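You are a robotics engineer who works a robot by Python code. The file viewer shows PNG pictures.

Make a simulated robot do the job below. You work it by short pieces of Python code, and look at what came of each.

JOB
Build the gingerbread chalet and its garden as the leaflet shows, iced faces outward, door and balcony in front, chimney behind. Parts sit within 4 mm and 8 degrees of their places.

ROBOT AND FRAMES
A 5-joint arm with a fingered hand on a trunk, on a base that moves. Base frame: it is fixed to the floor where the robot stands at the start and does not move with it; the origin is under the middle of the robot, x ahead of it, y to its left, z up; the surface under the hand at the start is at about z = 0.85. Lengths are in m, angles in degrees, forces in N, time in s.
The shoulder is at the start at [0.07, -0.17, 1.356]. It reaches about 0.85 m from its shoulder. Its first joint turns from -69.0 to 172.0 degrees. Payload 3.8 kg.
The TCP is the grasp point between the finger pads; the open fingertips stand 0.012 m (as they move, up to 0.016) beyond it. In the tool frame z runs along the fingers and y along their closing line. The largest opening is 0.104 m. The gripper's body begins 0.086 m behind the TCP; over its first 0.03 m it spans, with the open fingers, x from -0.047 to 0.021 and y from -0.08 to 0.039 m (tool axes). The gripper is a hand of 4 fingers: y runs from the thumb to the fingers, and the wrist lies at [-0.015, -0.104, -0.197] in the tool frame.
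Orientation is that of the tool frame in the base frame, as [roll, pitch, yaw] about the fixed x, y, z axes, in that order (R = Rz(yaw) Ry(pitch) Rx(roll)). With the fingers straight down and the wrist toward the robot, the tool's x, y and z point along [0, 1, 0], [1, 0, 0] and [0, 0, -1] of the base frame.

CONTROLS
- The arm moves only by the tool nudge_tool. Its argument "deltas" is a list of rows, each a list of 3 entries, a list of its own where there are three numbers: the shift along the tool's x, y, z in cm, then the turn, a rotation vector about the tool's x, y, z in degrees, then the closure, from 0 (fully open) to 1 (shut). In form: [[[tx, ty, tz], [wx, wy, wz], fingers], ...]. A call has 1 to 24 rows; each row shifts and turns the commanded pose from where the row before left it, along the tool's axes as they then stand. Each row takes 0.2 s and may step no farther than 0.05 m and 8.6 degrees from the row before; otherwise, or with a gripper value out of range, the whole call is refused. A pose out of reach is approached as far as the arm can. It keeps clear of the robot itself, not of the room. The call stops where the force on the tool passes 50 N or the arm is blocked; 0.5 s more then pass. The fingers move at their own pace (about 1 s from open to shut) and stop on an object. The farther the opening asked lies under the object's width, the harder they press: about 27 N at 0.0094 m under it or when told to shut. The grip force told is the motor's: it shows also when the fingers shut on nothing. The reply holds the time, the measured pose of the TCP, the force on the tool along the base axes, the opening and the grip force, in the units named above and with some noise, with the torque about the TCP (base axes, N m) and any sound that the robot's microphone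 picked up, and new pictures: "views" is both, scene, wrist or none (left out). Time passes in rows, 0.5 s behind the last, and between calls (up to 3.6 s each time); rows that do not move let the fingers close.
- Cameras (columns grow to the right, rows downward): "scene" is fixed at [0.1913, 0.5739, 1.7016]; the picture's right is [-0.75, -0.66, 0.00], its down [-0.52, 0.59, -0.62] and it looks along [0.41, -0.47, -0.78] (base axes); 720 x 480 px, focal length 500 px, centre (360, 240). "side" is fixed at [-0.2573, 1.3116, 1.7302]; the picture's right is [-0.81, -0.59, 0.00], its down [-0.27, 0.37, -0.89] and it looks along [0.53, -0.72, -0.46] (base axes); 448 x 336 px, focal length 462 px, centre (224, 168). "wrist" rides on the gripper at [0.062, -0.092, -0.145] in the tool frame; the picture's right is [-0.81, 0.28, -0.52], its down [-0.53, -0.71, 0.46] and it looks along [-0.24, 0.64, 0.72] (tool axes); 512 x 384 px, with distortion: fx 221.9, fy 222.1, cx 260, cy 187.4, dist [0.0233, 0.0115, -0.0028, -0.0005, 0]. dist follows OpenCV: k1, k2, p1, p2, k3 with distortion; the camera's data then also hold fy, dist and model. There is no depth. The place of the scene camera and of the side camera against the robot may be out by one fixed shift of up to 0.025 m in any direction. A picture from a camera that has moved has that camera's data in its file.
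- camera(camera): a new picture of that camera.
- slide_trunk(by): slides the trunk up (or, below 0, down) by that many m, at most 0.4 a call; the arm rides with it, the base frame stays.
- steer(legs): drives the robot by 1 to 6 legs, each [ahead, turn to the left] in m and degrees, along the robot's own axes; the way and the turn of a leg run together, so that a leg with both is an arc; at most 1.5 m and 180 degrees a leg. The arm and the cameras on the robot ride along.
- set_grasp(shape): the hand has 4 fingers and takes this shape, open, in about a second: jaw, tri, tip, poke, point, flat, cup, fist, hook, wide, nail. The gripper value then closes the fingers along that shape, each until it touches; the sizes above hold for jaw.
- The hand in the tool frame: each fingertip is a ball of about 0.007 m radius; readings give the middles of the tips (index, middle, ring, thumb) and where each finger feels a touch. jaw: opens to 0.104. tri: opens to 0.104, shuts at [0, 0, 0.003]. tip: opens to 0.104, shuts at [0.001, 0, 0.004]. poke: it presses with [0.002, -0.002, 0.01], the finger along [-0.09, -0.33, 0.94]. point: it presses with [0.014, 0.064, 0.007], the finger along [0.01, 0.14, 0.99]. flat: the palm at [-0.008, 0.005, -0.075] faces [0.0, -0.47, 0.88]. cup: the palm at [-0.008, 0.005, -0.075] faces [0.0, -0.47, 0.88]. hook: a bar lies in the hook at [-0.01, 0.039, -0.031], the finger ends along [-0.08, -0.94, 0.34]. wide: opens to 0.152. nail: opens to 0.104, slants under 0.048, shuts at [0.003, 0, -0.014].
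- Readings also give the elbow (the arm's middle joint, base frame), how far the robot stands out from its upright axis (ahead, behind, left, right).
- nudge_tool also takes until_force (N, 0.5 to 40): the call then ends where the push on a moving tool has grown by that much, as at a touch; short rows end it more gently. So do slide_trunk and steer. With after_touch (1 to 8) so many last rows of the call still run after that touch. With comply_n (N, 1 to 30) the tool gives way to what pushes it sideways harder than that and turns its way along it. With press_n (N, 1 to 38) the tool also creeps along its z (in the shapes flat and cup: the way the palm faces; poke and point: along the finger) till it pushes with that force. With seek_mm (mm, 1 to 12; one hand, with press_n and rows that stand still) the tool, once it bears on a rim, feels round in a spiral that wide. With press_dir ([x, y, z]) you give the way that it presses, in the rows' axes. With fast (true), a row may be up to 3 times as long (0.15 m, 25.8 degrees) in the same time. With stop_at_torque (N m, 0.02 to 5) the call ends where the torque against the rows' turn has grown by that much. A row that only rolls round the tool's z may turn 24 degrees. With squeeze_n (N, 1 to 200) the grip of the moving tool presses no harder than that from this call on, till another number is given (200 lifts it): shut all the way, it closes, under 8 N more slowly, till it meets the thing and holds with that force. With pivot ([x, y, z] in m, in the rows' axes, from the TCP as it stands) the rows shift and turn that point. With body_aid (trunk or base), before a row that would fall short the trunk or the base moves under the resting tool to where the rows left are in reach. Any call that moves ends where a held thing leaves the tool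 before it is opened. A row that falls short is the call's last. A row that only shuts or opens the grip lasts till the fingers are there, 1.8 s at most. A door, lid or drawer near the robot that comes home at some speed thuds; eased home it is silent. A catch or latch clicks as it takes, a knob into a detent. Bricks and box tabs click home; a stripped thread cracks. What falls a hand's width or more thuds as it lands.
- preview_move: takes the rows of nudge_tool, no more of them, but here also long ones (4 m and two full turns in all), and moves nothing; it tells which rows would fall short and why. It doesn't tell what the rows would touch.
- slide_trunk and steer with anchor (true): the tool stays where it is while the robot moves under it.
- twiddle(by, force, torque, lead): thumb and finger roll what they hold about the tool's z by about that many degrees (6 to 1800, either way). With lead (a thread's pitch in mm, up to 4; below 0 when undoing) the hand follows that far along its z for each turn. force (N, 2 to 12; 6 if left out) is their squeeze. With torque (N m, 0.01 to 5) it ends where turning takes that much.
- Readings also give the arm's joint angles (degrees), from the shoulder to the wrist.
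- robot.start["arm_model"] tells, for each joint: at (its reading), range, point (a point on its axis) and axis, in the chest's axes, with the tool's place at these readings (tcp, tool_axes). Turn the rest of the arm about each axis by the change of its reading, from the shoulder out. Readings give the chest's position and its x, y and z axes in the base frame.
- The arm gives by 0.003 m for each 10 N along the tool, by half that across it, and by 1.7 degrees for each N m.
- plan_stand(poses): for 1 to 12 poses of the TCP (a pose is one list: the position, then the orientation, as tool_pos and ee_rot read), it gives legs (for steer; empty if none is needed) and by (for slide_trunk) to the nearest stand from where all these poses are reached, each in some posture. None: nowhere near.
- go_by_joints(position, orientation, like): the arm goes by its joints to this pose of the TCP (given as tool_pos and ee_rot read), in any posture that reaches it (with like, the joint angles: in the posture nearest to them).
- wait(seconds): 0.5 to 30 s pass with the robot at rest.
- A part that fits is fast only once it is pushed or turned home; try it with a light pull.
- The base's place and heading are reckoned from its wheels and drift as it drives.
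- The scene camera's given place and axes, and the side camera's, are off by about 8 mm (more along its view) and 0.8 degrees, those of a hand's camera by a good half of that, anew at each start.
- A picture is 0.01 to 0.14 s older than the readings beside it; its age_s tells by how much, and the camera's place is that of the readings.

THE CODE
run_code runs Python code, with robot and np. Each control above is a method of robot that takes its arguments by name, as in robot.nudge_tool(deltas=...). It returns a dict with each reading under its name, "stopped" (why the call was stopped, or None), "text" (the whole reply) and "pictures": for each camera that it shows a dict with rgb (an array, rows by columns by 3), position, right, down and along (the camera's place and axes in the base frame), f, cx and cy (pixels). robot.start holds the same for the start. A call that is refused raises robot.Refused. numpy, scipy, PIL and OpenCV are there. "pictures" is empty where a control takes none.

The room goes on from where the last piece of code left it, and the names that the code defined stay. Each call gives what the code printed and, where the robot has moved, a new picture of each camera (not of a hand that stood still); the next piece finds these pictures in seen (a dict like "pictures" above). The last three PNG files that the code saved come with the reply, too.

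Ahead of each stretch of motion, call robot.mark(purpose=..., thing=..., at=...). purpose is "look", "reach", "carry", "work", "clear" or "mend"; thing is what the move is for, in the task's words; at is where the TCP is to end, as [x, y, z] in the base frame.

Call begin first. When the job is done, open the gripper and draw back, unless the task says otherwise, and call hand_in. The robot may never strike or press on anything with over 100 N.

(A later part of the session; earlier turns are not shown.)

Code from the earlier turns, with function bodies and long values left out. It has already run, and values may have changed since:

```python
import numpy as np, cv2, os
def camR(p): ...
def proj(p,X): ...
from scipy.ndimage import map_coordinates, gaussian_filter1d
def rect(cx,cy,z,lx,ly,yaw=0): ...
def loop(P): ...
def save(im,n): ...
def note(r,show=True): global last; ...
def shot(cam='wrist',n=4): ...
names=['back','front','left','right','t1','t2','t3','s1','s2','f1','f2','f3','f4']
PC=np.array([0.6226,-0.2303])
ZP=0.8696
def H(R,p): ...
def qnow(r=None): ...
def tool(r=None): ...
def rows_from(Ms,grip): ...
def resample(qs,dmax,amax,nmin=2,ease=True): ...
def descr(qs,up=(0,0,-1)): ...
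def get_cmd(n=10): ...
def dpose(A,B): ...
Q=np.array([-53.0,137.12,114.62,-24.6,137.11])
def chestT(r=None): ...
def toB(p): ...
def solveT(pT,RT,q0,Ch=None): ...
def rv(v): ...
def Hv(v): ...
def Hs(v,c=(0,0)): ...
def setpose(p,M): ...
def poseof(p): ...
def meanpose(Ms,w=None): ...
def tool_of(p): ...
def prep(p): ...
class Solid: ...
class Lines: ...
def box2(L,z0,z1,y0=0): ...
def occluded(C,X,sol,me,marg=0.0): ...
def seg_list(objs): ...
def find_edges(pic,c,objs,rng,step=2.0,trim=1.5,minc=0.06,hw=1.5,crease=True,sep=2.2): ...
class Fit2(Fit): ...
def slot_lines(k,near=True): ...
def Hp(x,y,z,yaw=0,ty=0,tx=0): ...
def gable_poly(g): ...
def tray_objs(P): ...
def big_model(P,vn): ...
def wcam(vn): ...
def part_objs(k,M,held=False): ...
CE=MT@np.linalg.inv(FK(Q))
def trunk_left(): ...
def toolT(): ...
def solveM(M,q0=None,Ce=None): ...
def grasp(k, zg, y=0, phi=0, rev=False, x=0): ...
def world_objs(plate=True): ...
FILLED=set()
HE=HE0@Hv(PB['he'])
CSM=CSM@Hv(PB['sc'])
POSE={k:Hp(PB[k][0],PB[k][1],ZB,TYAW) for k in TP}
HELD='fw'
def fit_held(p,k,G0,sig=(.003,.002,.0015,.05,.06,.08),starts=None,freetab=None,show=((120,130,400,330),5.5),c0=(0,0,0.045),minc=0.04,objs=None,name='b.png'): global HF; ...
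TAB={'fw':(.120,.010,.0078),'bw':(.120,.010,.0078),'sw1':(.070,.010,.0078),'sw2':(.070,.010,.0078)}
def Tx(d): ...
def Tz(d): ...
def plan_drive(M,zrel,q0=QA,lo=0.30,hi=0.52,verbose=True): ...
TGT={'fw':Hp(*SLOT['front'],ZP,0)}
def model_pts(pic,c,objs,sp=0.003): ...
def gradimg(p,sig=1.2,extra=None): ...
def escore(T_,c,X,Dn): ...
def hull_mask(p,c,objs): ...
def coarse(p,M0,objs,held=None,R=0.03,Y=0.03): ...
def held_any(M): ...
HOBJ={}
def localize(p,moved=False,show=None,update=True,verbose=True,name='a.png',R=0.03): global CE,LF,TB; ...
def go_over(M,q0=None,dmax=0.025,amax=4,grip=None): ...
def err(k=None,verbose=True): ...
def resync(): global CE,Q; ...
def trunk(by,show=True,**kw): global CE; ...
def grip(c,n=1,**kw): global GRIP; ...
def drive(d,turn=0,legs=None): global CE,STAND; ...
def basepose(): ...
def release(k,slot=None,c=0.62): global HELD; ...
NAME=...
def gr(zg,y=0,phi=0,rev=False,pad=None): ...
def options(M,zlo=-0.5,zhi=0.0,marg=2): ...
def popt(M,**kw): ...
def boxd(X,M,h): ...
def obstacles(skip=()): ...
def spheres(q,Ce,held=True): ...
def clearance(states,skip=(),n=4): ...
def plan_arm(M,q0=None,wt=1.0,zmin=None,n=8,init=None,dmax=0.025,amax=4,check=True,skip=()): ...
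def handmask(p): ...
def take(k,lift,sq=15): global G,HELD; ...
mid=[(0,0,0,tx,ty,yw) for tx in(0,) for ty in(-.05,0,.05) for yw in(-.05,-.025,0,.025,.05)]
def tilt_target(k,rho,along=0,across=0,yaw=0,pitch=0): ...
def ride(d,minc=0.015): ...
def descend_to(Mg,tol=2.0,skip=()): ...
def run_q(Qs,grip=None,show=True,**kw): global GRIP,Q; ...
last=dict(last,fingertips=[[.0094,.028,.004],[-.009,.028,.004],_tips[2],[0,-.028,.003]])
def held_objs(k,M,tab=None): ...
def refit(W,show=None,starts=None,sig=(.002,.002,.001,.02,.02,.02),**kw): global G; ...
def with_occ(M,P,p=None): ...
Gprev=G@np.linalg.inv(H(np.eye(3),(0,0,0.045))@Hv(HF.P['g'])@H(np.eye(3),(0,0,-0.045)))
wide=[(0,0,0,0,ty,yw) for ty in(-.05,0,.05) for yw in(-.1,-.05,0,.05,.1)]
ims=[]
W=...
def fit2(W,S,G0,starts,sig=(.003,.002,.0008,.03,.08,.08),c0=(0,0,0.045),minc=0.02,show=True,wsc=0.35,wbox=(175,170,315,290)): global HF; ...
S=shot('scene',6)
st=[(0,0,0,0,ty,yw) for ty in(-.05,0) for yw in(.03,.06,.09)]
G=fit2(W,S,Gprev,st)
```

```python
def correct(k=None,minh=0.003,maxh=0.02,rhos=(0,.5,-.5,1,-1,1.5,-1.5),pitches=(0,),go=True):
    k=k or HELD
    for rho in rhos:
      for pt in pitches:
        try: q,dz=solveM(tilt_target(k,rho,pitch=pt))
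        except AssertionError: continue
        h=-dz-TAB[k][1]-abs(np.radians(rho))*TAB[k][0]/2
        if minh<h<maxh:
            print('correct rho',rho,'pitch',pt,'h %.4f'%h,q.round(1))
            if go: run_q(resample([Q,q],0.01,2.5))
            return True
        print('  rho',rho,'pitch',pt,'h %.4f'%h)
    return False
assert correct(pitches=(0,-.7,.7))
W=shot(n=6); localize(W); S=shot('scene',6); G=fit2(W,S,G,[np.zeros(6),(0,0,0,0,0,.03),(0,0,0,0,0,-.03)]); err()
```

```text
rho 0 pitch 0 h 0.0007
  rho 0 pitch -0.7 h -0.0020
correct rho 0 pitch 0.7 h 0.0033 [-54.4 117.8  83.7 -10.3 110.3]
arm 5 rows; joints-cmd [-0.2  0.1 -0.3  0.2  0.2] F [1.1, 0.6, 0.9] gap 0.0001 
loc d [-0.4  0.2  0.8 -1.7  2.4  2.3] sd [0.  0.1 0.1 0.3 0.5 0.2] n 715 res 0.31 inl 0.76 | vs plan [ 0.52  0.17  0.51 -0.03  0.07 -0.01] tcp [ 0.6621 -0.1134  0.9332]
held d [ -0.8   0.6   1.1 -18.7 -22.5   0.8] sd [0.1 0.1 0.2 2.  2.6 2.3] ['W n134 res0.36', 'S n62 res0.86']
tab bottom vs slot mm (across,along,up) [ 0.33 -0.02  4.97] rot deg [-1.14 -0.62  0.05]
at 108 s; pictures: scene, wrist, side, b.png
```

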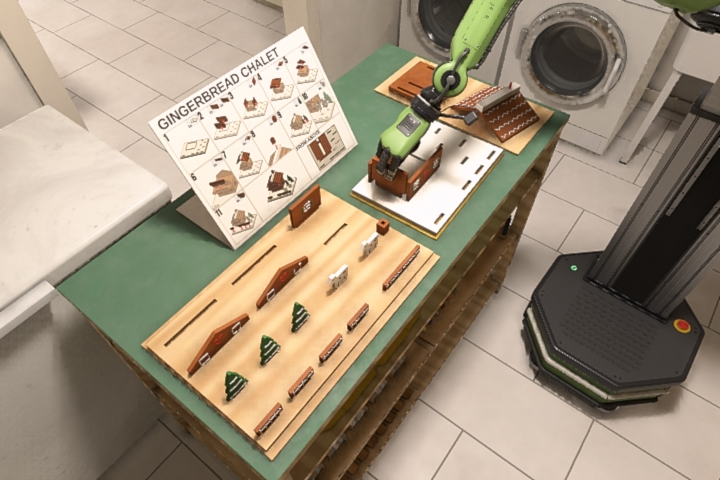

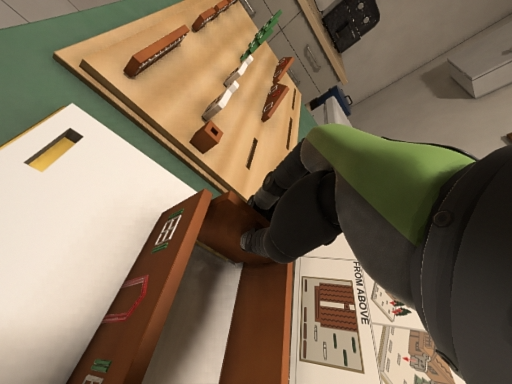

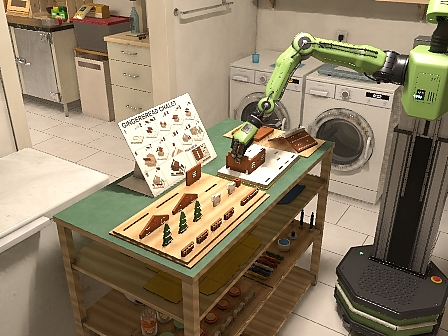

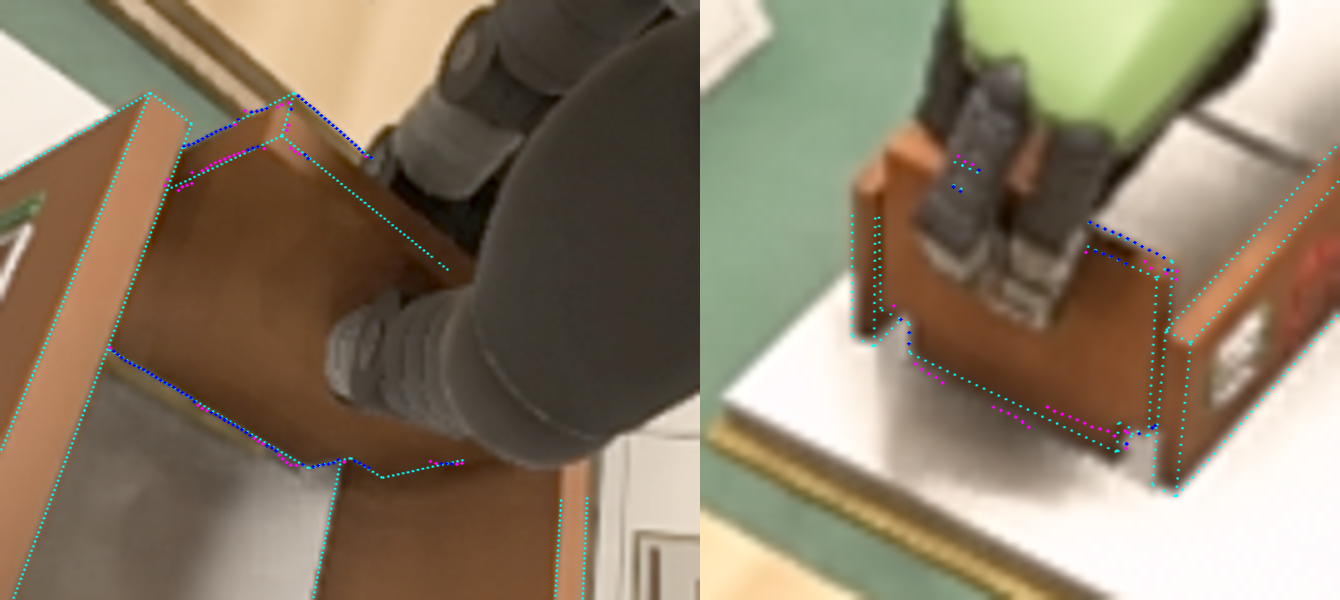

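```python
Cc=Tz(0.045); G=G@np.linalg.inv(Cc@Hv(HF.P['g'])@np.linalg.inv(Cc)); tb,_=err()
r=trunk(-tb[2]-0.0119-0.002,until_force=3)
W=shot(n=6); localize(W); err(); S=shot('scene',6); G2=fit2(W,S,G,[np.zeros(6)],sig=(.001,.001,.002,.02,.03,.03))
```

```text
tab bottom vs slot mm (across,along,up) [-0.14  0.44  3.83] rot deg [-0.07  0.67 -0.01]
trunk -0.0177 F [-0.9, 0.0, 1.8] M [0.0, 0.0, 0.02] gap 0.0001 up left 0.248 STOP after -0.0160: the force on the tool changed by as much as was asked; the c 
loc d [ 0.6  0.4  0.  -1.1  3.7 -0.6] sd [0.  0.1 0.  0.3 0.4 0.2] n 719 res 0.25 inl 0.76 | vs plan [ 0.45  0.4  -0.55  0.22  0.04  0.12] tcp [ 0.6625 -0.113   0.9167]
tab bottom vs slot mm (across,along,up) [ -0.78   0.85 -12.72] rot deg [-0.11  0.89  0.11]
held d [  0.9   1.4   2.1  35.9  51.5 -96.7] sd [0.1 0.1 0.2 2.4 3.4 2.7] ['W n108 res0.36', 'S n35 res0.70']
at 110 s; pictures: scene, wrist, side, b.png
```

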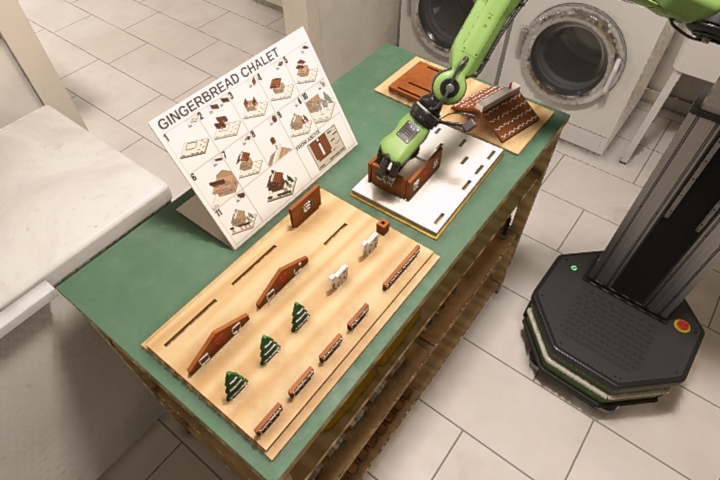

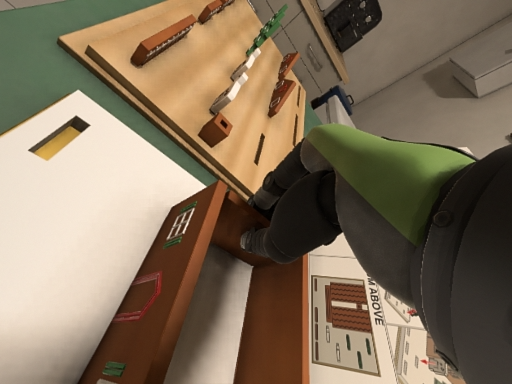

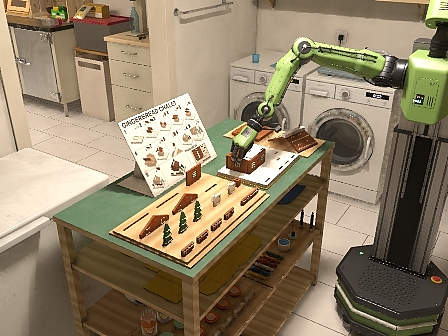

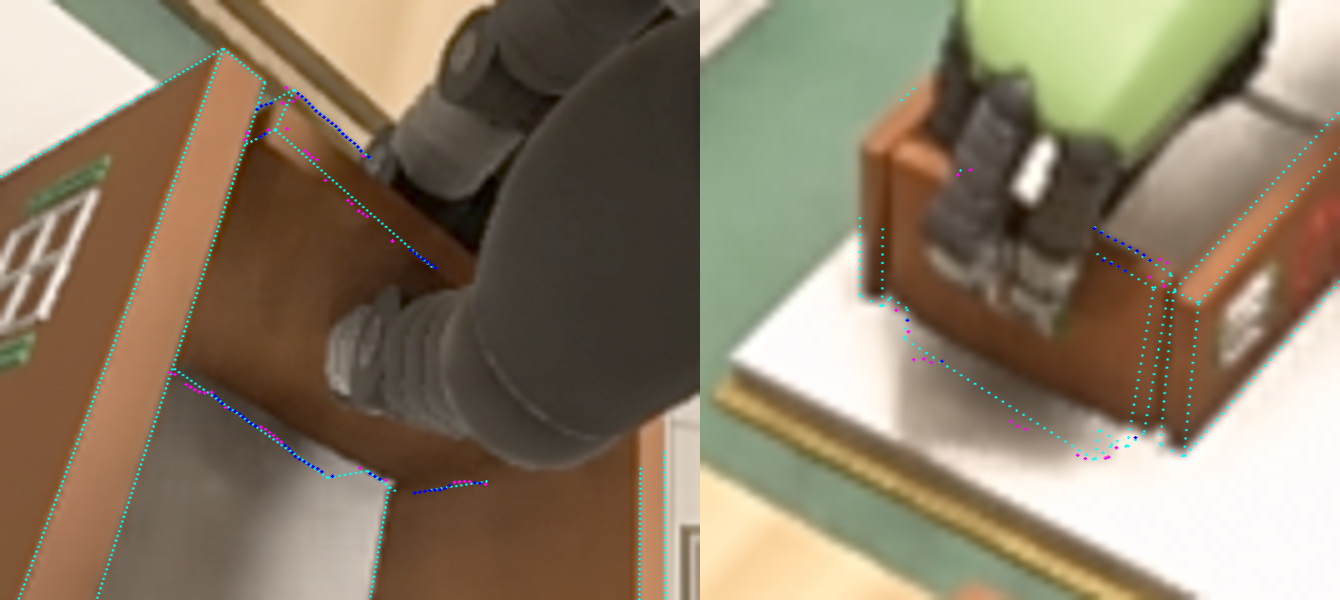

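```python
release('sw2','left'); trunk(0.20)
W=shot(); localize(W)
Mg=POSE['sw1']@gr(0.047)
robot.mark(purpose='reach',thing=NAME['sw1'],at=toB(Mg[:3,3]))
d,qp=plan_drive(Mg,-0.44,q0=np.array([35,42,35,-62,67.]),lo=0.42,hi=0.50)
W=ride(d)
Qs,dz=plan_arm(Mg,qp,wt=0.2,n=12,dmax=0.045,amax=7.5); assert plan_arm.c>0.015
run_q(Qs); W=descend_to(Mg)
```

```text
grip 0.62 gap 0.0393 Fg 0.0 F [0.0, -0.18, 0.68] M [-0.03, -0.03, -0.04] touch None  
trunk 0.2000 F [0.7, 0.4, -0.4] M [0.02, 0.01, -0.01] gap 0.0397 up left 0.048  
loc d [-0.2  0.3  0.1 -0.9 -0.1 -0.6] sd [0.2 0.1 0.1 0.4 0.7 0.2] n 711 res 0.23 inl 0.88 | vs plan [ 0.42 -0.65 -1.34 -0.21 -0.12 -0.16] tcp [ 0.663  -0.1136  1.1154]
drive 0.209 q [ 36.  43.  38. -65.  66.] zrel -0.439 xrel 0.484 yrel -0.667
clear: [('sw2', 0.173, 1), ('fw', 0.179, 0), ('bw', 0.179, 1), ('g2', 0.186, 9)]
drove [ 0.218 -0.   ] 0.0  
coarse [232.1019   0.      -0.0045   0.    ] of 403
loc d [-0.2 -2.9 -0.7 -1.8  0.4  2.1] sd [0.3 0.2 0.1 0.7 1.2 0.4] n 330 res 0.19 inl 0.86 | vs plan [-0.65 -2.38 -0.12 -0.07  0.01  0.14] tcp [0.6742 0.1021 1.115 ]
base [ 0.077 -0.39   1.442 87.098]
target q [ 35.  42.  37. -63.  67.] zrel -0.455 dz -0.0652 rows 15
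clear: [('sw1', 0.041, 12), ('leaflet', 0.081, 13), ('table', 0.096, 12), ('sh', 0.111, 9)]
arm 15 rows; joints-cmd [-0.  -0.1 -0.   0.1  0.1] F [-0.1, 0.6, 0.4] gap 0.0397 
loc d [-0.7 -1.1 -0.9 -4.  -1.  -4.1] sd [0.1 0.1 0.1 1.1 1.2 0.2] n 239 res 0.17 inl 0.87 | vs plan [-1.52 -2.02 -0.35  0.08 -0.09 -0.23] tcp [0.7648 0.0496 0.9833]
to grasp [  1.52   2.02 -64.8   -0.08   0.09   0.23]
Traceback (most recent call last):
  File "code63", line 9, in <module>
    run_q(Qs); W=descend_to(Mg)
                 ~~~~~~~~~~^^^^
  File "code52", line 7, in descend_to
    assert np.abs(e[:2]).max()<tol and np.abs(e[3:]).max()<1.5
           ^^^^^^^^^^^^^^^^^^^^^^^^^^^^^^^^^^^^^^^^^^^^^^^^^^^
AssertionError
at 119 s; pictures: scene, wrist, side
```

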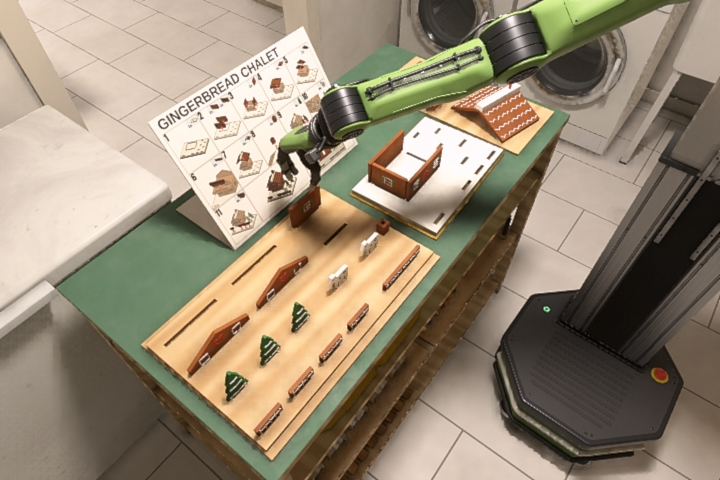

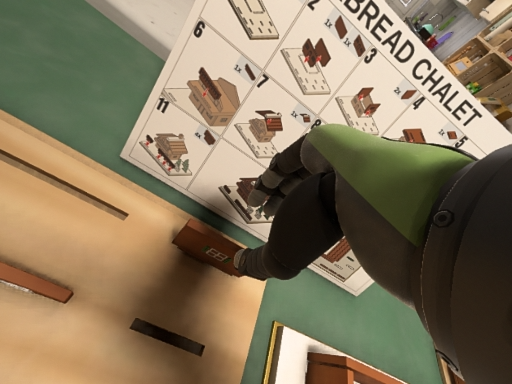

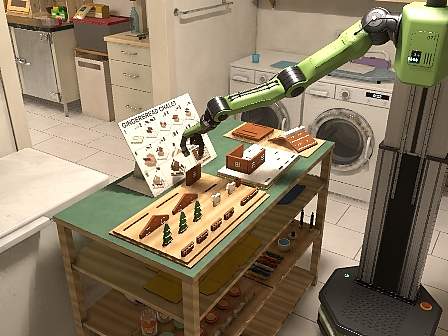

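```python
W=descend_to(Mg,tol=2.6)
take('sw1',0.10,sq=7); print(last['fingertips']); W=shot(); G=fit_held(W,'sw1',G,starts=mid,show=((165,165,325,305),4)); localize(W); print(G)
```

```text
loc d [-0.   0.  -1.  -4.1 -1.1 -0. ] sd [0.1 0.1 0.1 1.1 1.2 0.2] n 240 res 0.17 inl 0.87 | vs plan [-0.    0.01 -0.01 -0.01 -0.   -0.  ] tcp [0.7648 0.0496 0.9833]
to grasp [  1.52   2.01 -64.79  -0.07   0.09   0.23]
clear: [('sw1', 0.016, 4), ('table', 0.037, 5), ('leaflet', 0.051, 5), ('g2', 0.091, 5)]
trunk -0.0648 F [-0.2, -0.3, 0.0] M [-0.03, -0.01, -0.02] gap 0.0397 up left 0.113  
loc d [ 0.6 -0.4  1.4 -4.  -0.4  1.8] sd [0.  0.1 0.1 0.7 1.1 0.2] n 282 res 0.20 inl 0.88 | vs plan [-0.05 -0.17  2.    0.04 -0.06  0.13] tcp [0.7648 0.0494 0.9205]
at grasp [ 1.57  2.19 -2.   -0.11  0.16  0.1 ]
grip 1.0 gap 0.0044 Fg 7.3 F [0.01, 0.07, -0.02] M [-0.01, -0.02, -0.01] touch [[0.0088, -0.0002, 0.0048], [-0.0079, 0.0004, 0.005], None, [-0.0003, -0.0083, 0.002]]  
trunk 0.1000 F [0.4, -0.7, -0.8] M [-0.03, 0.0, 0.01] gap 0.0025 up left 0.013  
touch [[0.0094, 0.001, 0.0042], [-0.0104, 0.0024, 0.0032], None, [0.0, -0.0069, 0.0037]]
[[0.0087, 0.0056, 0.0042], [-0.0088, 0.0071, 0.004], [-0.0255, -0.0052, -0.065], [-0.0011, -0.0126, 0.0028]]
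held d(mm,mrad) [ -3.6   0.6   2.8   0.6 -23.4  96.4] sd [0.3 0.1 0.5 2.4 2.2 1.6] n 221 res 0.35 inl 0.67 
loc d [-0.9 -0.5 -1.1 -1.  -1.2 -1.1] sd [0.1 0.4 0.4 1.8 1.3 0.4] n 250 res 0.15 inl 0.93 | vs plan [-0.01 -1.53 -3.39  0.06  0.03 -0.05] tcp [0.7648 0.0479 1.0171]
[[ 0.098   0.9952  0.0002  0.0028]
 [ 0.995  -0.098  -0.0207 -0.0023]
 [-0.0205  0.0022 -0.9998  0.0462]
 [ 0.      0.      0.      1.    ]]
at 124 s; pictures: scene, wrist, side, b.png
```

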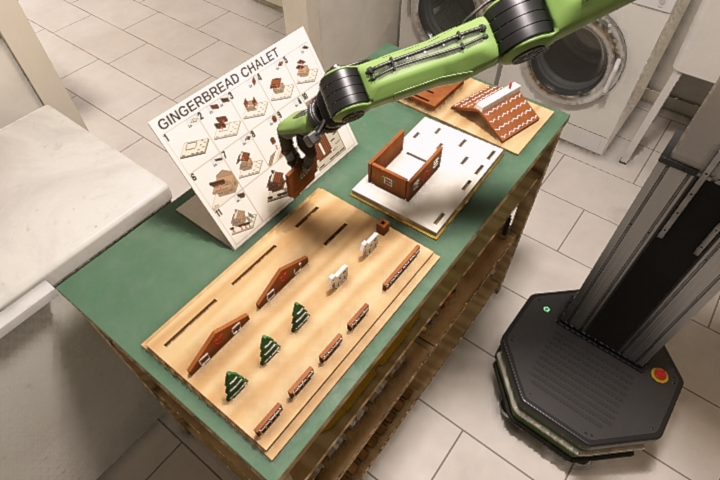

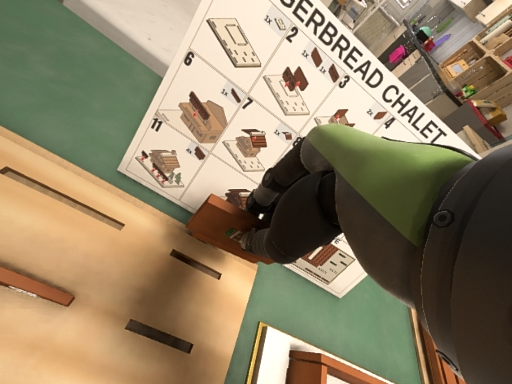

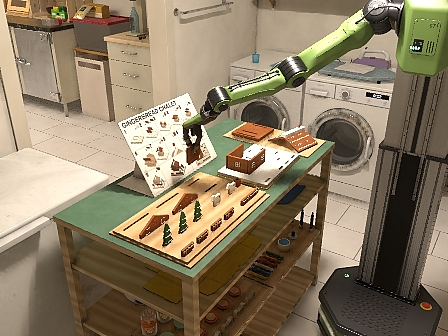

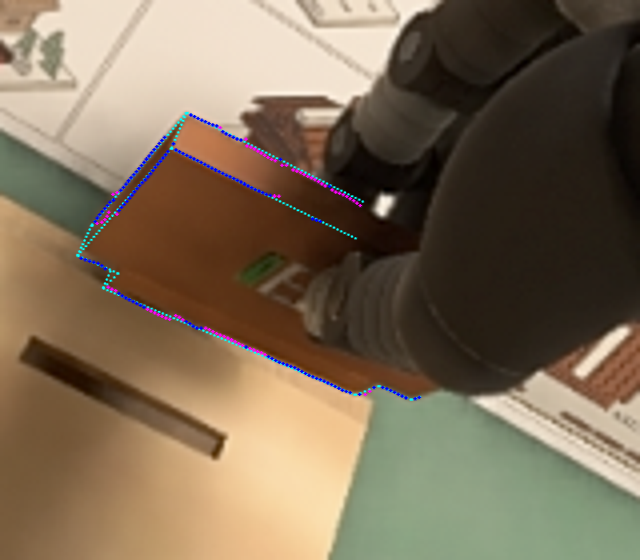

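```python
G0_=G.copy(); Mp=TGT['sw1']@np.linalg.inv(G)
d,qp=plan_drive(Mp,-0.36,q0=np.array([-53,110,85,-10,105.]),lo=0.40,hi=0.54)
W=ride(d); refit(W,starts=mid,sig=(.002,.002,.0006,.02,.05,.05)); Mp=TGT['sw1']@np.linalg.inv(G)
Qs,dz=plan_arm(Mp,qp,wt=0.5,n=12,dmax=0.03,amax=6); assert plan_arm.c>0.012
run_q(Qs); W=shot(); localize(W); refit(W,starts=mid,sig=(.002,.002,.0006,.02,.05,.05),show=((165,165,325,305),4)); print(last['fingertips'])
```

```text
drive -0.272 q [-55. 108.  74.  14. 110.] zrel -0.361 xrel 0.452 yrel -0.583
clear: [('bw', 0.039, 12), ('sw2', 0.049, 9), ('table', 0.089, 0), ('g2', 0.095, 0)]
drove [-0.276 -0.001] -0.1  
coarse [217.6733  -0.003    0.006    0.0075] of 361
loc d [-2.3  5.8  0.2  0.2 -0.2  6.1] sd [0.2 0.1 0.1 0.7 1.3 0.4] n 519 res 0.20 inl 0.78 | vs plan [-2.12  7.3   3.06  0.21 -0.04  0.32] tcp [ 0.7497 -0.2221  1.0202]
base [ 0.06  -0.665  1.476 87.024]
held d(mm,mrad) [  0.    0.   -0.5 -28.  -18.4 -45.3] sd [ 0.3  1.   0.6 13.8  2.5  5.8] n 192 res 0.39 inl 0.73 
tab bottom vs slot mm (across,along,up) [ 25.95 -86.41  92.1 ] rot deg [ -2.91  -0.94 -88.66]
target q [-55. 109.  71.  20. 110.] zrel -0.353 dz -0.2075 rows 20
clear: [('bw', 0.041, 0), ('leaflet', 0.062, 4), ('sw2', 0.08, 0), ('table', 0.088, 3)]
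arm 20 rows; joints-cmd [-0.3  0.1  0.  -0.   0.2] F [0.1, -1.1, -0.3] gap 0.0025 
loc d [ 1.4  1.1  0.5 -0.4 -2.2 -1.2] sd [0.3 0.2 0.1 0.7 1.1 0.2] n 684 res 0.28 inl 0.70 | vs plan [ 0.42  1.8  -0.84 -0.38 -0.03 -0.04] tcp [ 0.6661 -0.2414  1.1227]
held d(mm,mrad) [ 2.1 -2.4  0.5 38.5 52.  31. ] sd [0.3 0.1 0.5 3.1 2.9 1.7] n 150 res 0.14 inl 0.88 
tab bottom vs slot mm (across,along,up) [  0.51  -0.71 195.37] rot deg [2.18 3.35 1.73]
[[0.0085, 0.0053, 0.0045], [-0.0095, 0.0071, 0.0031], [-0.0249, -0.0045, -0.0652], [-0.0011, -0.0126, 0.0028]]
at 131 s; pictures: scene, wrist, side, b.png
```

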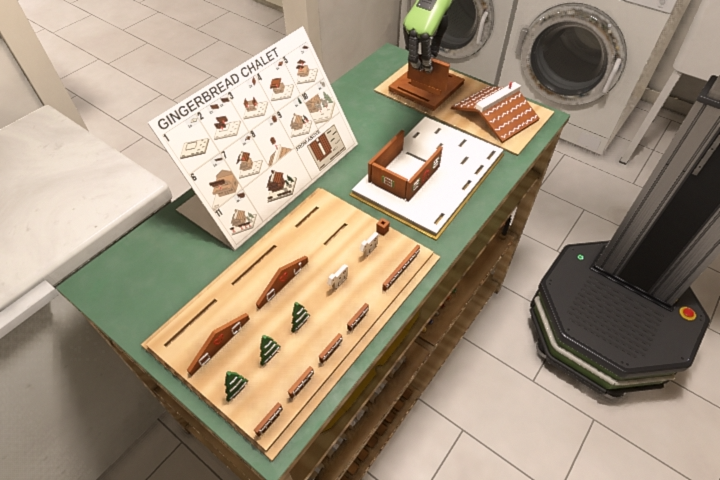

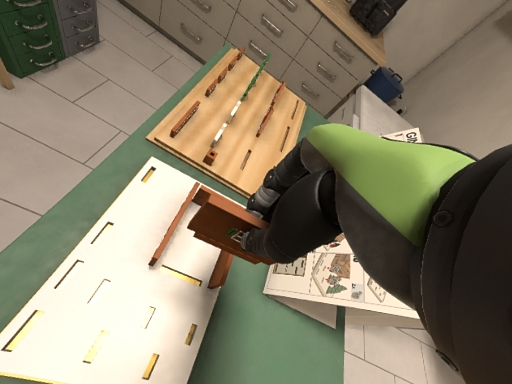

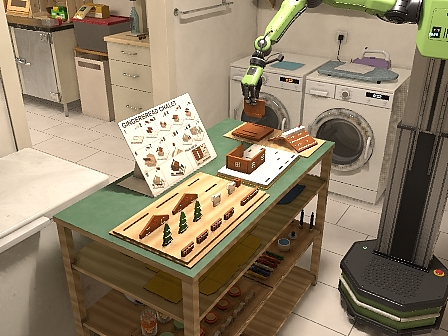

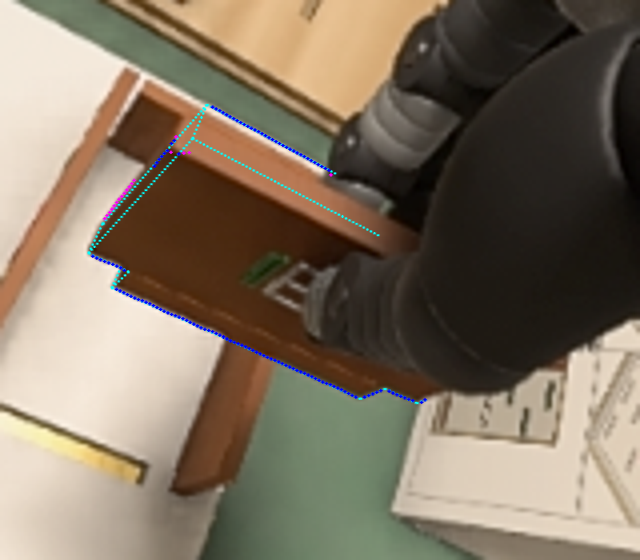

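```python
import inspect
from scipy.spatial import cKDTree
def find_edges(pic,c,objs,rng,step=2.0,trim=1.5,minc=0.06,hw=1.5,crease=True,sep=2.2):
    prep(pic); C=c['position']; Rm=camR(c); H_,W_=pic['rgb'].shape[:2]
    sol=[(o,o.planes()) for o in objs if isinstance(o,Solid)]; base=0; S=[]
    for o in objs:
        if isinstance(o,Solid): N,D=o.planes(); fr=(N@C-D)>0; nf=fr[o.faces()].sum(1)
        else: nf=np.ones(len(o.Ed))
        for e,(i,j) in enumerate(o.Ed):
            if nf[e]==0: continue
            A,B=o.V[i],o.V[j]; ts=np.linspace(0,1,41); X=A+ts[:,None]*(B-A); cc=(X-C)@Rm.T
            ok=(cc[:,2]>0.03)&(np.abs(cc[:,0])<1.4*cc[:,2])&(np.abs(cc[:,1])<1.1*cc[:,2])
            if ok.sum()<2: continue
            ts=ts[ok]; P=proj(c,X[ok]); cum=np.r_[0,np.cumsum(np.linalg.norm(np.diff(P,axis=0),axis=1))]
            if cum[-1]<2*trim+.3: continue
            n=max(2,int((cum[-1]-2*trim)/step)+1); t=np.interp(np.linspace(trim,cum[-1]-trim,n),cum,ts); X=A+t[:,None]*(B-A)
            P=proj(c,X); d=proj(c,X+1e-4*(B-A))-P; d/=np.linalg.norm(d,axis=1,keepdims=True)
            ok=(P[:,0]>3)&(P[:,0]<W_-3)&(P[:,1]>3)&(P[:,1]<H_-3)&~occluded(C,X,sol,o,-1e-4)
            if not ok.any(): continue
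            P=P[ok];d=d[ok]; ok=~pic['_mask'][P[:,1].astype(int),P[:,0].astype(int)]; m=ok.sum()
            use=o.use and e not in o.skip and (crease or nf[e]==1)
            S.append(np.c_[P[ok],d[ok],np.full(m,base+e),np.full(m,use),np.full(m,getattr(o,'sign',0)),np.full(m,o.use)])
        base+=len(o.Ed)
    if not S: return np.zeros(0,int),np.zeros((0,2)),np.zeros((0,2))
    S=np.vstack(S); vis=S[:,:2].copy(); keep=S[:,5]>0
    if len(S)>1:
        pr=cKDTree(S[:,:2]).query_pairs(max(sep,rng+1.5),output_type='ndarray'); a,b=pr.T
        dd=np.linalg.norm(S[a,:2]-S[b,:2],axis=1); bad=(S[a,4]!=S[b,4])&(np.abs((S[a,2:4]*S[b,2:4]).sum(1))>0.88)&((dd<sep)|(S[a,7]!=S[b,7]))
        keep[a[bad]]=False; keep[b[bad]]=False
    S=S[keep]; P=S[:,:2]; d=S[:,2:4]; N=np.c_[d[:,1],-d[:,0]]; s=np.arange(-rng-hw-1,rng+hw+1.01,0.25)
    if len(S)==0: return np.zeros(0,int),np.zeros((0,2)),vis
    pr=np.zeros((len(S),len(s),3))
    for k in(-.7,0,.7):
        xy=P[:,None,:]+s[None,:,None]*N[:,None,:]+k*d[:,None,:]-.5
        for ch in range(3): pr[...,ch]+=map_coordinates(pic['_L'][ch],[xy[...,1],xy[...,0]],order=1,mode='nearest')/3
    g1=gaussian_filter1d(pr**(1/2.2),2.0,axis=1,order=1); mag=np.linalg.norm(g1,axis=2)*8
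    mag=np.where((S[:,6:7]*g1.sum(2))<0,0,mag); gl=gaussian_filter1d(pr,2.0,axis=1,order=1)
    pk=(mag>=np.roll(mag,1,1))&(mag>=np.roll(mag,-1,1))&(np.abs(s)<=rng)
    sc=np.where(pk,np.sqrt(mag)*np.exp(-.5*(s/rng)**2)*(mag>minc),0); j=sc.argmax(1); I=np.arange(len(S)); ok=(sc[I,j]>0)
    u=gl[I,j]; u=u/(np.linalg.norm(u,axis=1,keepdims=True)+1e-12); g=(gl*u[:,None,:]).sum(2); s0=s[j]
    for _ in range(2):
        w=np.clip(g-0.25*g[I,j][:,None],0,None)*np.clip((hw+.125-np.abs(s[None]-s0[:,None]))*4,0,1); s0=(w*s).sum(1)/(w.sum(1)+1e-12)
    return S[ok,4].astype(int),(P+N*s0[:,None])[ok],vis
def solids(k,M): return HOBJ[k](M) if k in HOBJ else part_objs(k,M)
def fit2(W,S,G0,starts=None,sig=(.003,.002,.0008,.04,.08,.08),c0=None,minc=0.025,show=True,wsc=0.5,wbox=(170,165,320,295),name='b.png'):
    global HF
    MT=W['MT']; c0=np.linalg.inv(G0)[:3,3] if c0 is None else c0; Cc=H(np.eye(3),c0); Ci=np.linalg.inv(Cc); GM=lambda P:G0@Cc@Hv(P['g'])@Ci
    oc=[s_ for k in POSE if k!=HELD and np.linalg.norm(POSE[k][:2,3]-MT[:2,3])<0.25 for s_ in solids(k,POSE[k])]
    oc+=[Lines(loop(rect(*PC,ZP,.22,.32))+[s_ for k in names if k not in FILLED for s_ in slot_lines(k)])]
    for s_ in oc: s_.use=False
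    mod=lambda P,vn:held_any(MT@GM(P))+oc; cw=setpose(W,MT@HE); best=None
    for st in (starts or [np.zeros(6)]):
        F_=Fit2({'g':(np.zeros(6),sig)},mod,{'W':(W,lambda P:cw,0.2)}); F_.P['g']=np.array(st,float)
        for g in (3,2,1.2): F_.run((g,),step=1.5,minc=minc)
        sc=np.sum(np.exp(-(F_.vres(F_.P,'W')/.35)**2))-0.5*np.sum((F_.P['g']/sig)**2)
        if best is None or sc>best[0]: best=(sc,F_)
    HF=best[1]
    if S is not None:
        cs=setpose(S,CSM); prep(S); m=np.zeros(S['rgb'].shape[:2],np.uint8)
        for sp in spheres(Q,CE,False):
            u=proj(cs,sp[:3])[0]; cv2.circle(m,(int(u[0]),int(u[1])),int(sp[3]*500/np.linalg.norm(sp[:3]-cs['position']))+2,1,-1)
        S['_mask']=m>0; HF.views['S']=(S,lambda P:cs,wsc); HF.run((1.2,),step=1.0,minc=0.05,trim=1.2)
    HF.run((1.0,),step=1.0,minc=minc,trim=1.2); out=[]
    for vn in HF.views: r=HF.vres(HF.P,vn); out.append('%s n%d res%.2f'%(vn,len(r),np.median(np.abs(r))*1.48 if len(r) else 0))
    print('held d',(HF.P['g']*1000).round(1),'sd',(HF.sd['g']*1000).round(1),out)
    if show:
        a=HF.show('W',wbox,520/(wbox[3]-wbox[1]),gam=0.6)
        if S is not None:
            u=proj(cs,(MT@GM(HF.P)@np.r_[c0,1])[:3])[0].astype(int); b=HF.show('S',(u[0]-35,u[1]-25,u[0]+35,u[1]+40),8,gam=0.8); h=min(len(a),len(b)); a=np.hstack([a[:h],b[:h]])
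        save(a,name)
    return GM(HF.P)
ST=[(0,0,0,tx,ty,yw) for tx in(-.025,.025) for ty in(-.03,.03) for yw in(-.04,0,.04)]+[np.zeros(6)]
G=fit2(W,None,G0_,ST,show=False); tb,_=err()
trunk(-tb[2]+0.068)
W=shot(); localize(W); S=shot('scene'); G=fit2(W,S,G0_,ST); err()
```

```text
held d [  0.1  -0.7  -0.4 -23.6 -10.2 -28.2] sd [0.3 0.1 0.6 5.3 2.3 2.4] ['W n173 res0.21']
tab bottom vs slot mm (across,along,up) [  1.15  -0.83 194.76] rot deg [0.22 0.84 0.95]
trunk -0.1268 F [0.4, -0.5, 0.4] M [-0.01, 0.04, -0.01] gap 0.0 up left 0.138  
loc d [ 0.8  0.4  0.2 -1.5  0.4  0.3] sd [0.1 0.  0.1 0.3 0.7 0.1] n 828 res 0.14 inl 0.83 | vs plan [0.21 0.62 0.82 0.08 0.17 0.06] tcp [ 0.6663 -0.2408  0.9968]
held d [  0.7   1.4  -2.   -0.6 -40.5  24.3] sd [0.2 0.1 0.3 3.2 1.4 2.2] ['W n225 res0.17', 'S n77 res0.62']
tab bottom vs slot mm (across,along,up) [ 3.86  2.54 67.3 ] rot deg [ 1.78 -0.99  3.98]
at 133 s; pictures: scene, wrist, side, b.png
```

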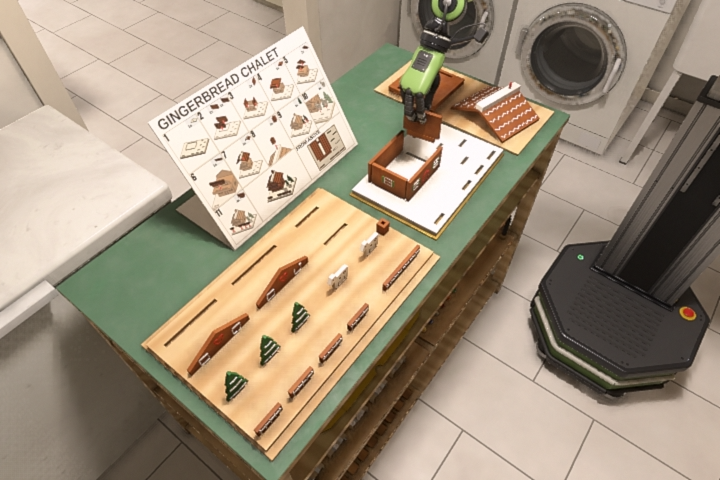

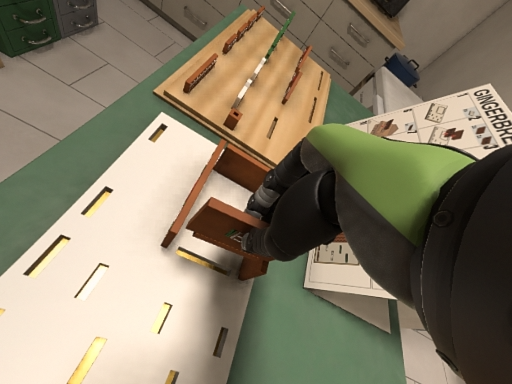

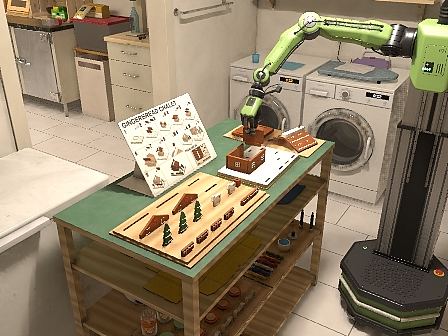

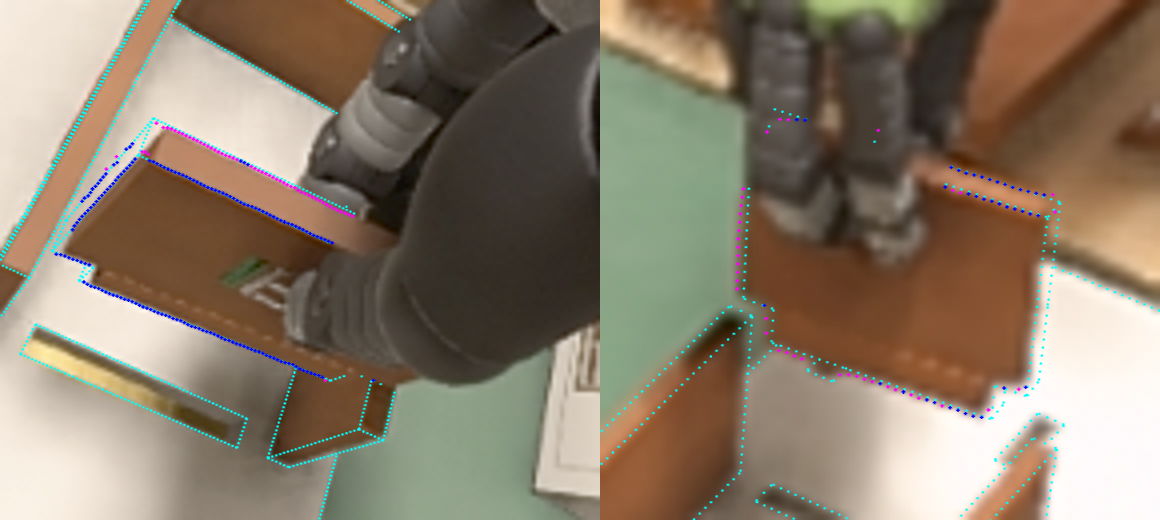

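```python
def fit2(W,S,G0,starts=None,sig=(.003,.002,.0008,.04,.08,.08),c0=None,minc=0.03,show=True,wsc=0.5,wbox=(170,165,320,295),name='b.png'):
    global HF
    MT=W['MT']; c0=np.linalg.inv(G0)[:3,3] if c0 is None else c0; Cc=H(np.eye(3),c0); Ci=np.linalg.inv(Cc); GM=lambda P:G0@Cc@Hv(P['g'])@Ci
    oc=[s_ for k in POSE if k!=HELD and np.linalg.norm(POSE[k][:2,3]-MT[:2,3])<0.25 for s_ in solids(k,POSE[k])]
    oc+=[Lines(loop(rect(*PC,ZP,.22,.32))+[s_ for k in names if k not in FILLED for s_ in slot_lines(k)])]
    for s_ in oc: s_.use=False
    mod=lambda P,vn:held_any(MT@GM(P))+oc; cw=setpose(W,MT@HE); res=[]
    for st in (starts or [np.zeros(6)]):
        F_=Fit2({'g':(np.zeros(6),sig)},mod,{'W':(W,lambda P:cw,0.2)}); F_.P['g']=np.array(st,float)
        for g in (4,2.5,1.2): F_.run((g,),step=1.5,minc=0.07,crease=False,sep=0)
        sc=np.sum(np.exp(-(F_.vres(F_.P,'W')/.35)**2)*F_.M['W'][4])
        F_.run((1.0,),step=1.5,minc=minc); sc+=0.5*np.sum(np.exp(-(F_.vres(F_.P,'W')/.35)**2)*F_.M['W'][4])-0.3*np.sum((F_.P['g']/sig)**2)
        res.append((sc,F_))
    HF=max(res,key=lambda a:a[0])[1]
    if S is not None:
        cs=setpose(S,CSM); prep(S); m=np.zeros(S['rgb'].shape[:2],np.uint8)
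        for sp in spheres(Q,CE,False):
            u=proj(cs,sp[:3])[0]; cv2.circle(m,(int(u[0]),int(u[1])),int(sp[3]*500/np.linalg.norm(sp[:3]-cs['position']))+3,1,-1)
        S['_mask']=m>0; HF.views['S']=(S,lambda P:cs,wsc); HF.run((1.0,),step=1.0,minc=0.05,trim=1.2)
    HF.run((1.0,),step=1.0,minc=minc,trim=1.2); out=[]
    for vn in HF.views: r=HF.vres(HF.P,vn); out.append('%s n%d res%.2f'%(vn,len(r),np.median(np.abs(r))*1.48 if len(r) else 0))
    print('held d',(HF.P['g']*1000).round(1),'sd',(HF.sd['g']*1000).round(1),out)
    if show:
        a=HF.show('W',wbox,520/(wbox[3]-wbox[1]),gam=0.6)
        if S is not None:
            u=proj(cs,(MT@GM(HF.P)@np.r_[c0,1])[:3])[0].astype(int); b=HF.show('S',(u[0]-35,u[1]-25,u[0]+35,u[1]+40),8,gam=0.8); h=min(len(a),len(b)); a=np.hstack([a[:h],b[:h]])
        save(a,name)
    return GM(HF.P)
G=fit2(W,S,G0_,ST); err(); print(last['fingertips'])
```

```text
held d [  0.9  -1.1  -2.1   6.8 -41.   28.3] sd [0.1 0.1 0.3 1.8 1.4 1.6] ['W n236 res0.21', 'S n63 res0.51']
tab bottom vs slot mm (across,along,up) [ 4.12  0.45 67.14] rot deg [ 2.21 -1.01  4.2 ]
[[0.0085, 0.0053, 0.0045], [-0.0091, 0.0075, 0.0039], [-0.0249, -0.0045, -0.0652], [-0.0012, -0.0128, 0.0042]]
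at 133 s; pictures: b.png
```

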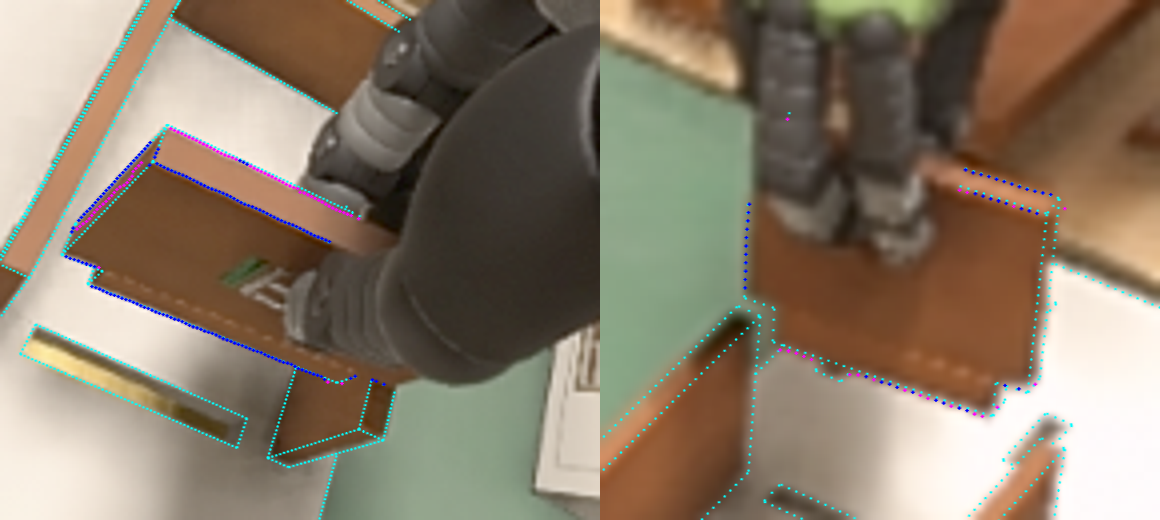

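```python
assert correct(minh=0.053,maxh=0.10,pitches=(0,.7,-.7))
W=shot(); localize(W); G=fit2(W,None,G,ST,sig=(.002,.002,.0005,.04,.06,.06),show=False); tb,r_=err()
assert abs(tb[1])<1.3e-3 and abs(r_[0])<1.2
trunk(-tb[2]+0.006,until_force=2.5)
W=shot(6 and 'wrist',6); localize(W); S=shot('scene'); G=fit2(W,S,G,ST,sig=(.002,.002,.0005,.04,.06,.06)); err(); print(last['fingertips'])
```

```text
rho 0 pitch 0 h 0.0492
  rho 0 pitch 0.7 h 0.0487
  rho 0 pitch -0.7 h 0.0495
  rho 0.5 pitch 0 h 0.0504
  rho 0.5 pitch 0.7 h 0.0500
  rho 0.5 pitch -0.7 h 0.0507
  rho -0.5 pitch 0 h 0.0474
  rho -0.5 pitch 0.7 h 0.0469
  rho -0.5 pitch -0.7 h 0.0478
  rho 1 pitch 0 h 0.0517
  rho 1 pitch 0.7 h 0.0514
  rho 1 pitch -0.7 h 0.0520
  rho -1 pitch 0 h 0.0456
  rho -1 pitch 0.7 h 0.0451
  rho -1 pitch -0.7 h 0.0461
correct rho 1.5 pitch 0 h 0.0530 [-57.2 109.7  73.   15.2 113.8]
arm 4 rows; joints-cmd [ 0.2 -0.2  0.2 -0.2 -0.1] F [0.3, 0.7, -0.7] gap 0.0004 
loc d [ 0.5  0.   0.1 -0.9  1.7  0.7] sd [0.1 0.  0.1 0.3 0.6 0.1] n 883 res 0.15 inl 0.84 | vs plan [-0.08 -0.25 -0.36  0.23  0.18 -0.11] tcp [ 0.6661 -0.2443  0.9833]
held d [  0.1   0.3  -0.2  -8.6   2.5 -16.5] sd [0.2 0.1 0.4 2.2 1.7 1.8] ['W n219 res0.19']
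tab bottom vs slot mm (across,along,up) [-0.06  0.07 53.36] rot deg [ 1.19 -0.07 -1.06]
trunk -0.0474 F [0.4, 0.4, -0.4] M [-0.02, -0.02, -0.02] gap 0.0006 up left 0.186  
loc d [-1.   0.4 -0.1 -0.5  1.2 -0.5] sd [0.  0.  0.  0.3 0.4 0.1] n 881 res 0.15 inl 0.85 | vs plan [ 0.24  0.21  0.64  0.04 -0.07  0.01] tcp [ 0.6663 -0.2441  0.9366]
held d [-0.   0.1  0.  -1.8 -0.7 -6.6] sd [0.1 0.1 0.3 2.5 1.4 1.5] ['W n205 res0.24', 'S n28 res0.28']
tab bottom vs slot mm (across,along,up) [ 0.22 -0.25  6.63] rot deg [ 1.01 -0.14 -1.42]
[[0.0085, 0.0053, 0.0045], [-0.0093, 0.007, 0.0041], [-0.0249, -0.0045, -0.0652], [0.0008, -0.0116, 0.0033]]
at 138 s; pictures: scene, wrist, side, b.png
```

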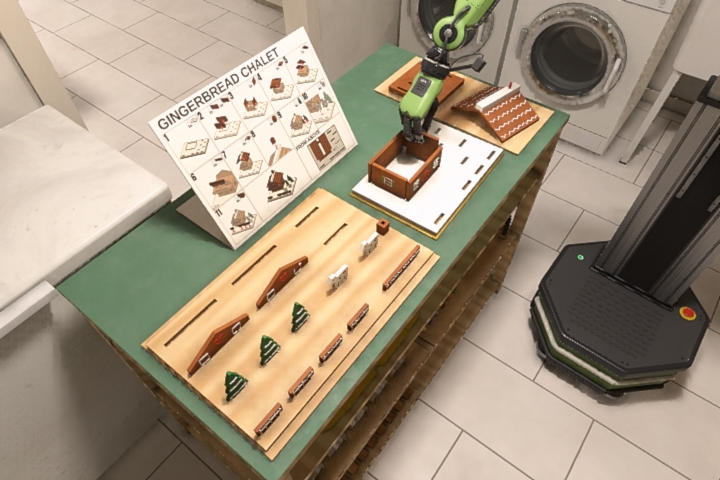

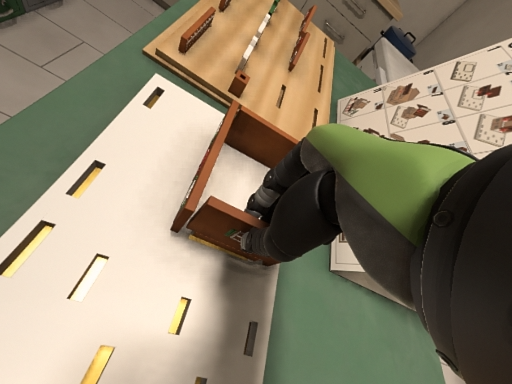

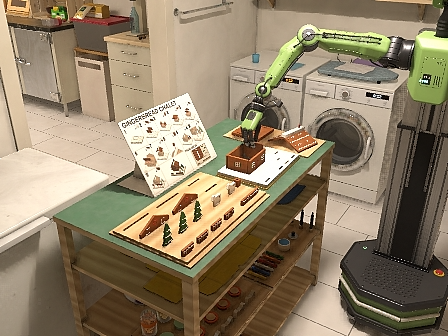

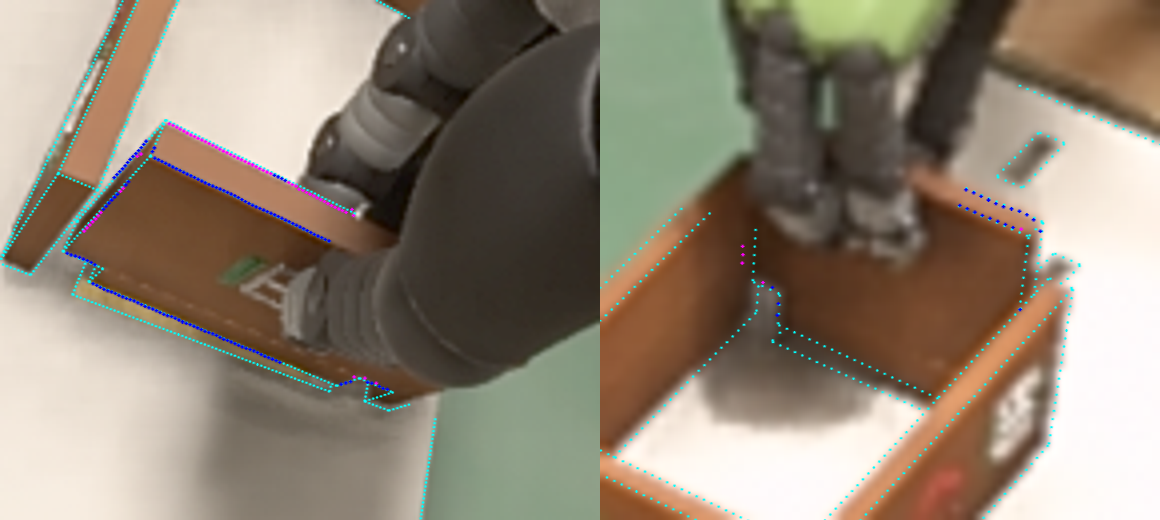

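```python
assert correct(minh=0.002,rhos=(0.5,1,0,1.5))
W=shot(n=6); localize(W); G=fit2(W,None,G,ST,sig=(.002,.002,.0005,.04,.06,.06),show=False); tb,r_=err()
def seat(extra=0.002,f=3):
    tb,_=err(verbose=False); r=trunk(-tb[2]-TAB[HELD][1]-extra,until_force=f); W=shot(); localize(W); err(); return W
assert abs(tb[0])+abs(np.radians(r_[2]))*0.035<0.0009
W=seat()
```

```text
correct rho 0.5 pitch 0 h 0.0065 [-56.9 109.6  73.2  15.3 112.3]
arm 3 rows; joints-cmd [-0.1 -0.1  0.1 -0.1 -0.1] F [-0.1, -0.3, 0.0] gap 0.0011 
loc d [-0.  -0.8  1.2 -0.9  1.5  0.3] sd [0.  0.  0.  0.3 0.4 0.1] n 866 res 0.15 inl 0.87 | vs plan [ 0.31 -0.82 -0.51 -0.02 -0.09  0.  ] tcp [ 0.6658 -0.2449  0.9362]
held d [  0.3   0.4   0.   -6.8  -1.7 -19.6] sd [0.2 0.1 0.4 3.5 1.8 1.9] ['W n167 res0.28']
tab bottom vs slot mm (across,along,up) [-0.4  -0.37  6.29] rot deg [ 0.02 -0.08 -1.12]
Traceback (most recent call last):
  File "code69", line 6, in <module>
    assert abs(tb[0])+abs(np.radians(r_[2]))*0.035<0.0009
           ^^^^^^^^^^^^^^^^^^^^^^^^^^^^^^^^^^^^^^^^^^^^^^
AssertionError
at 139 s; pictures: scene, wrist, side
```

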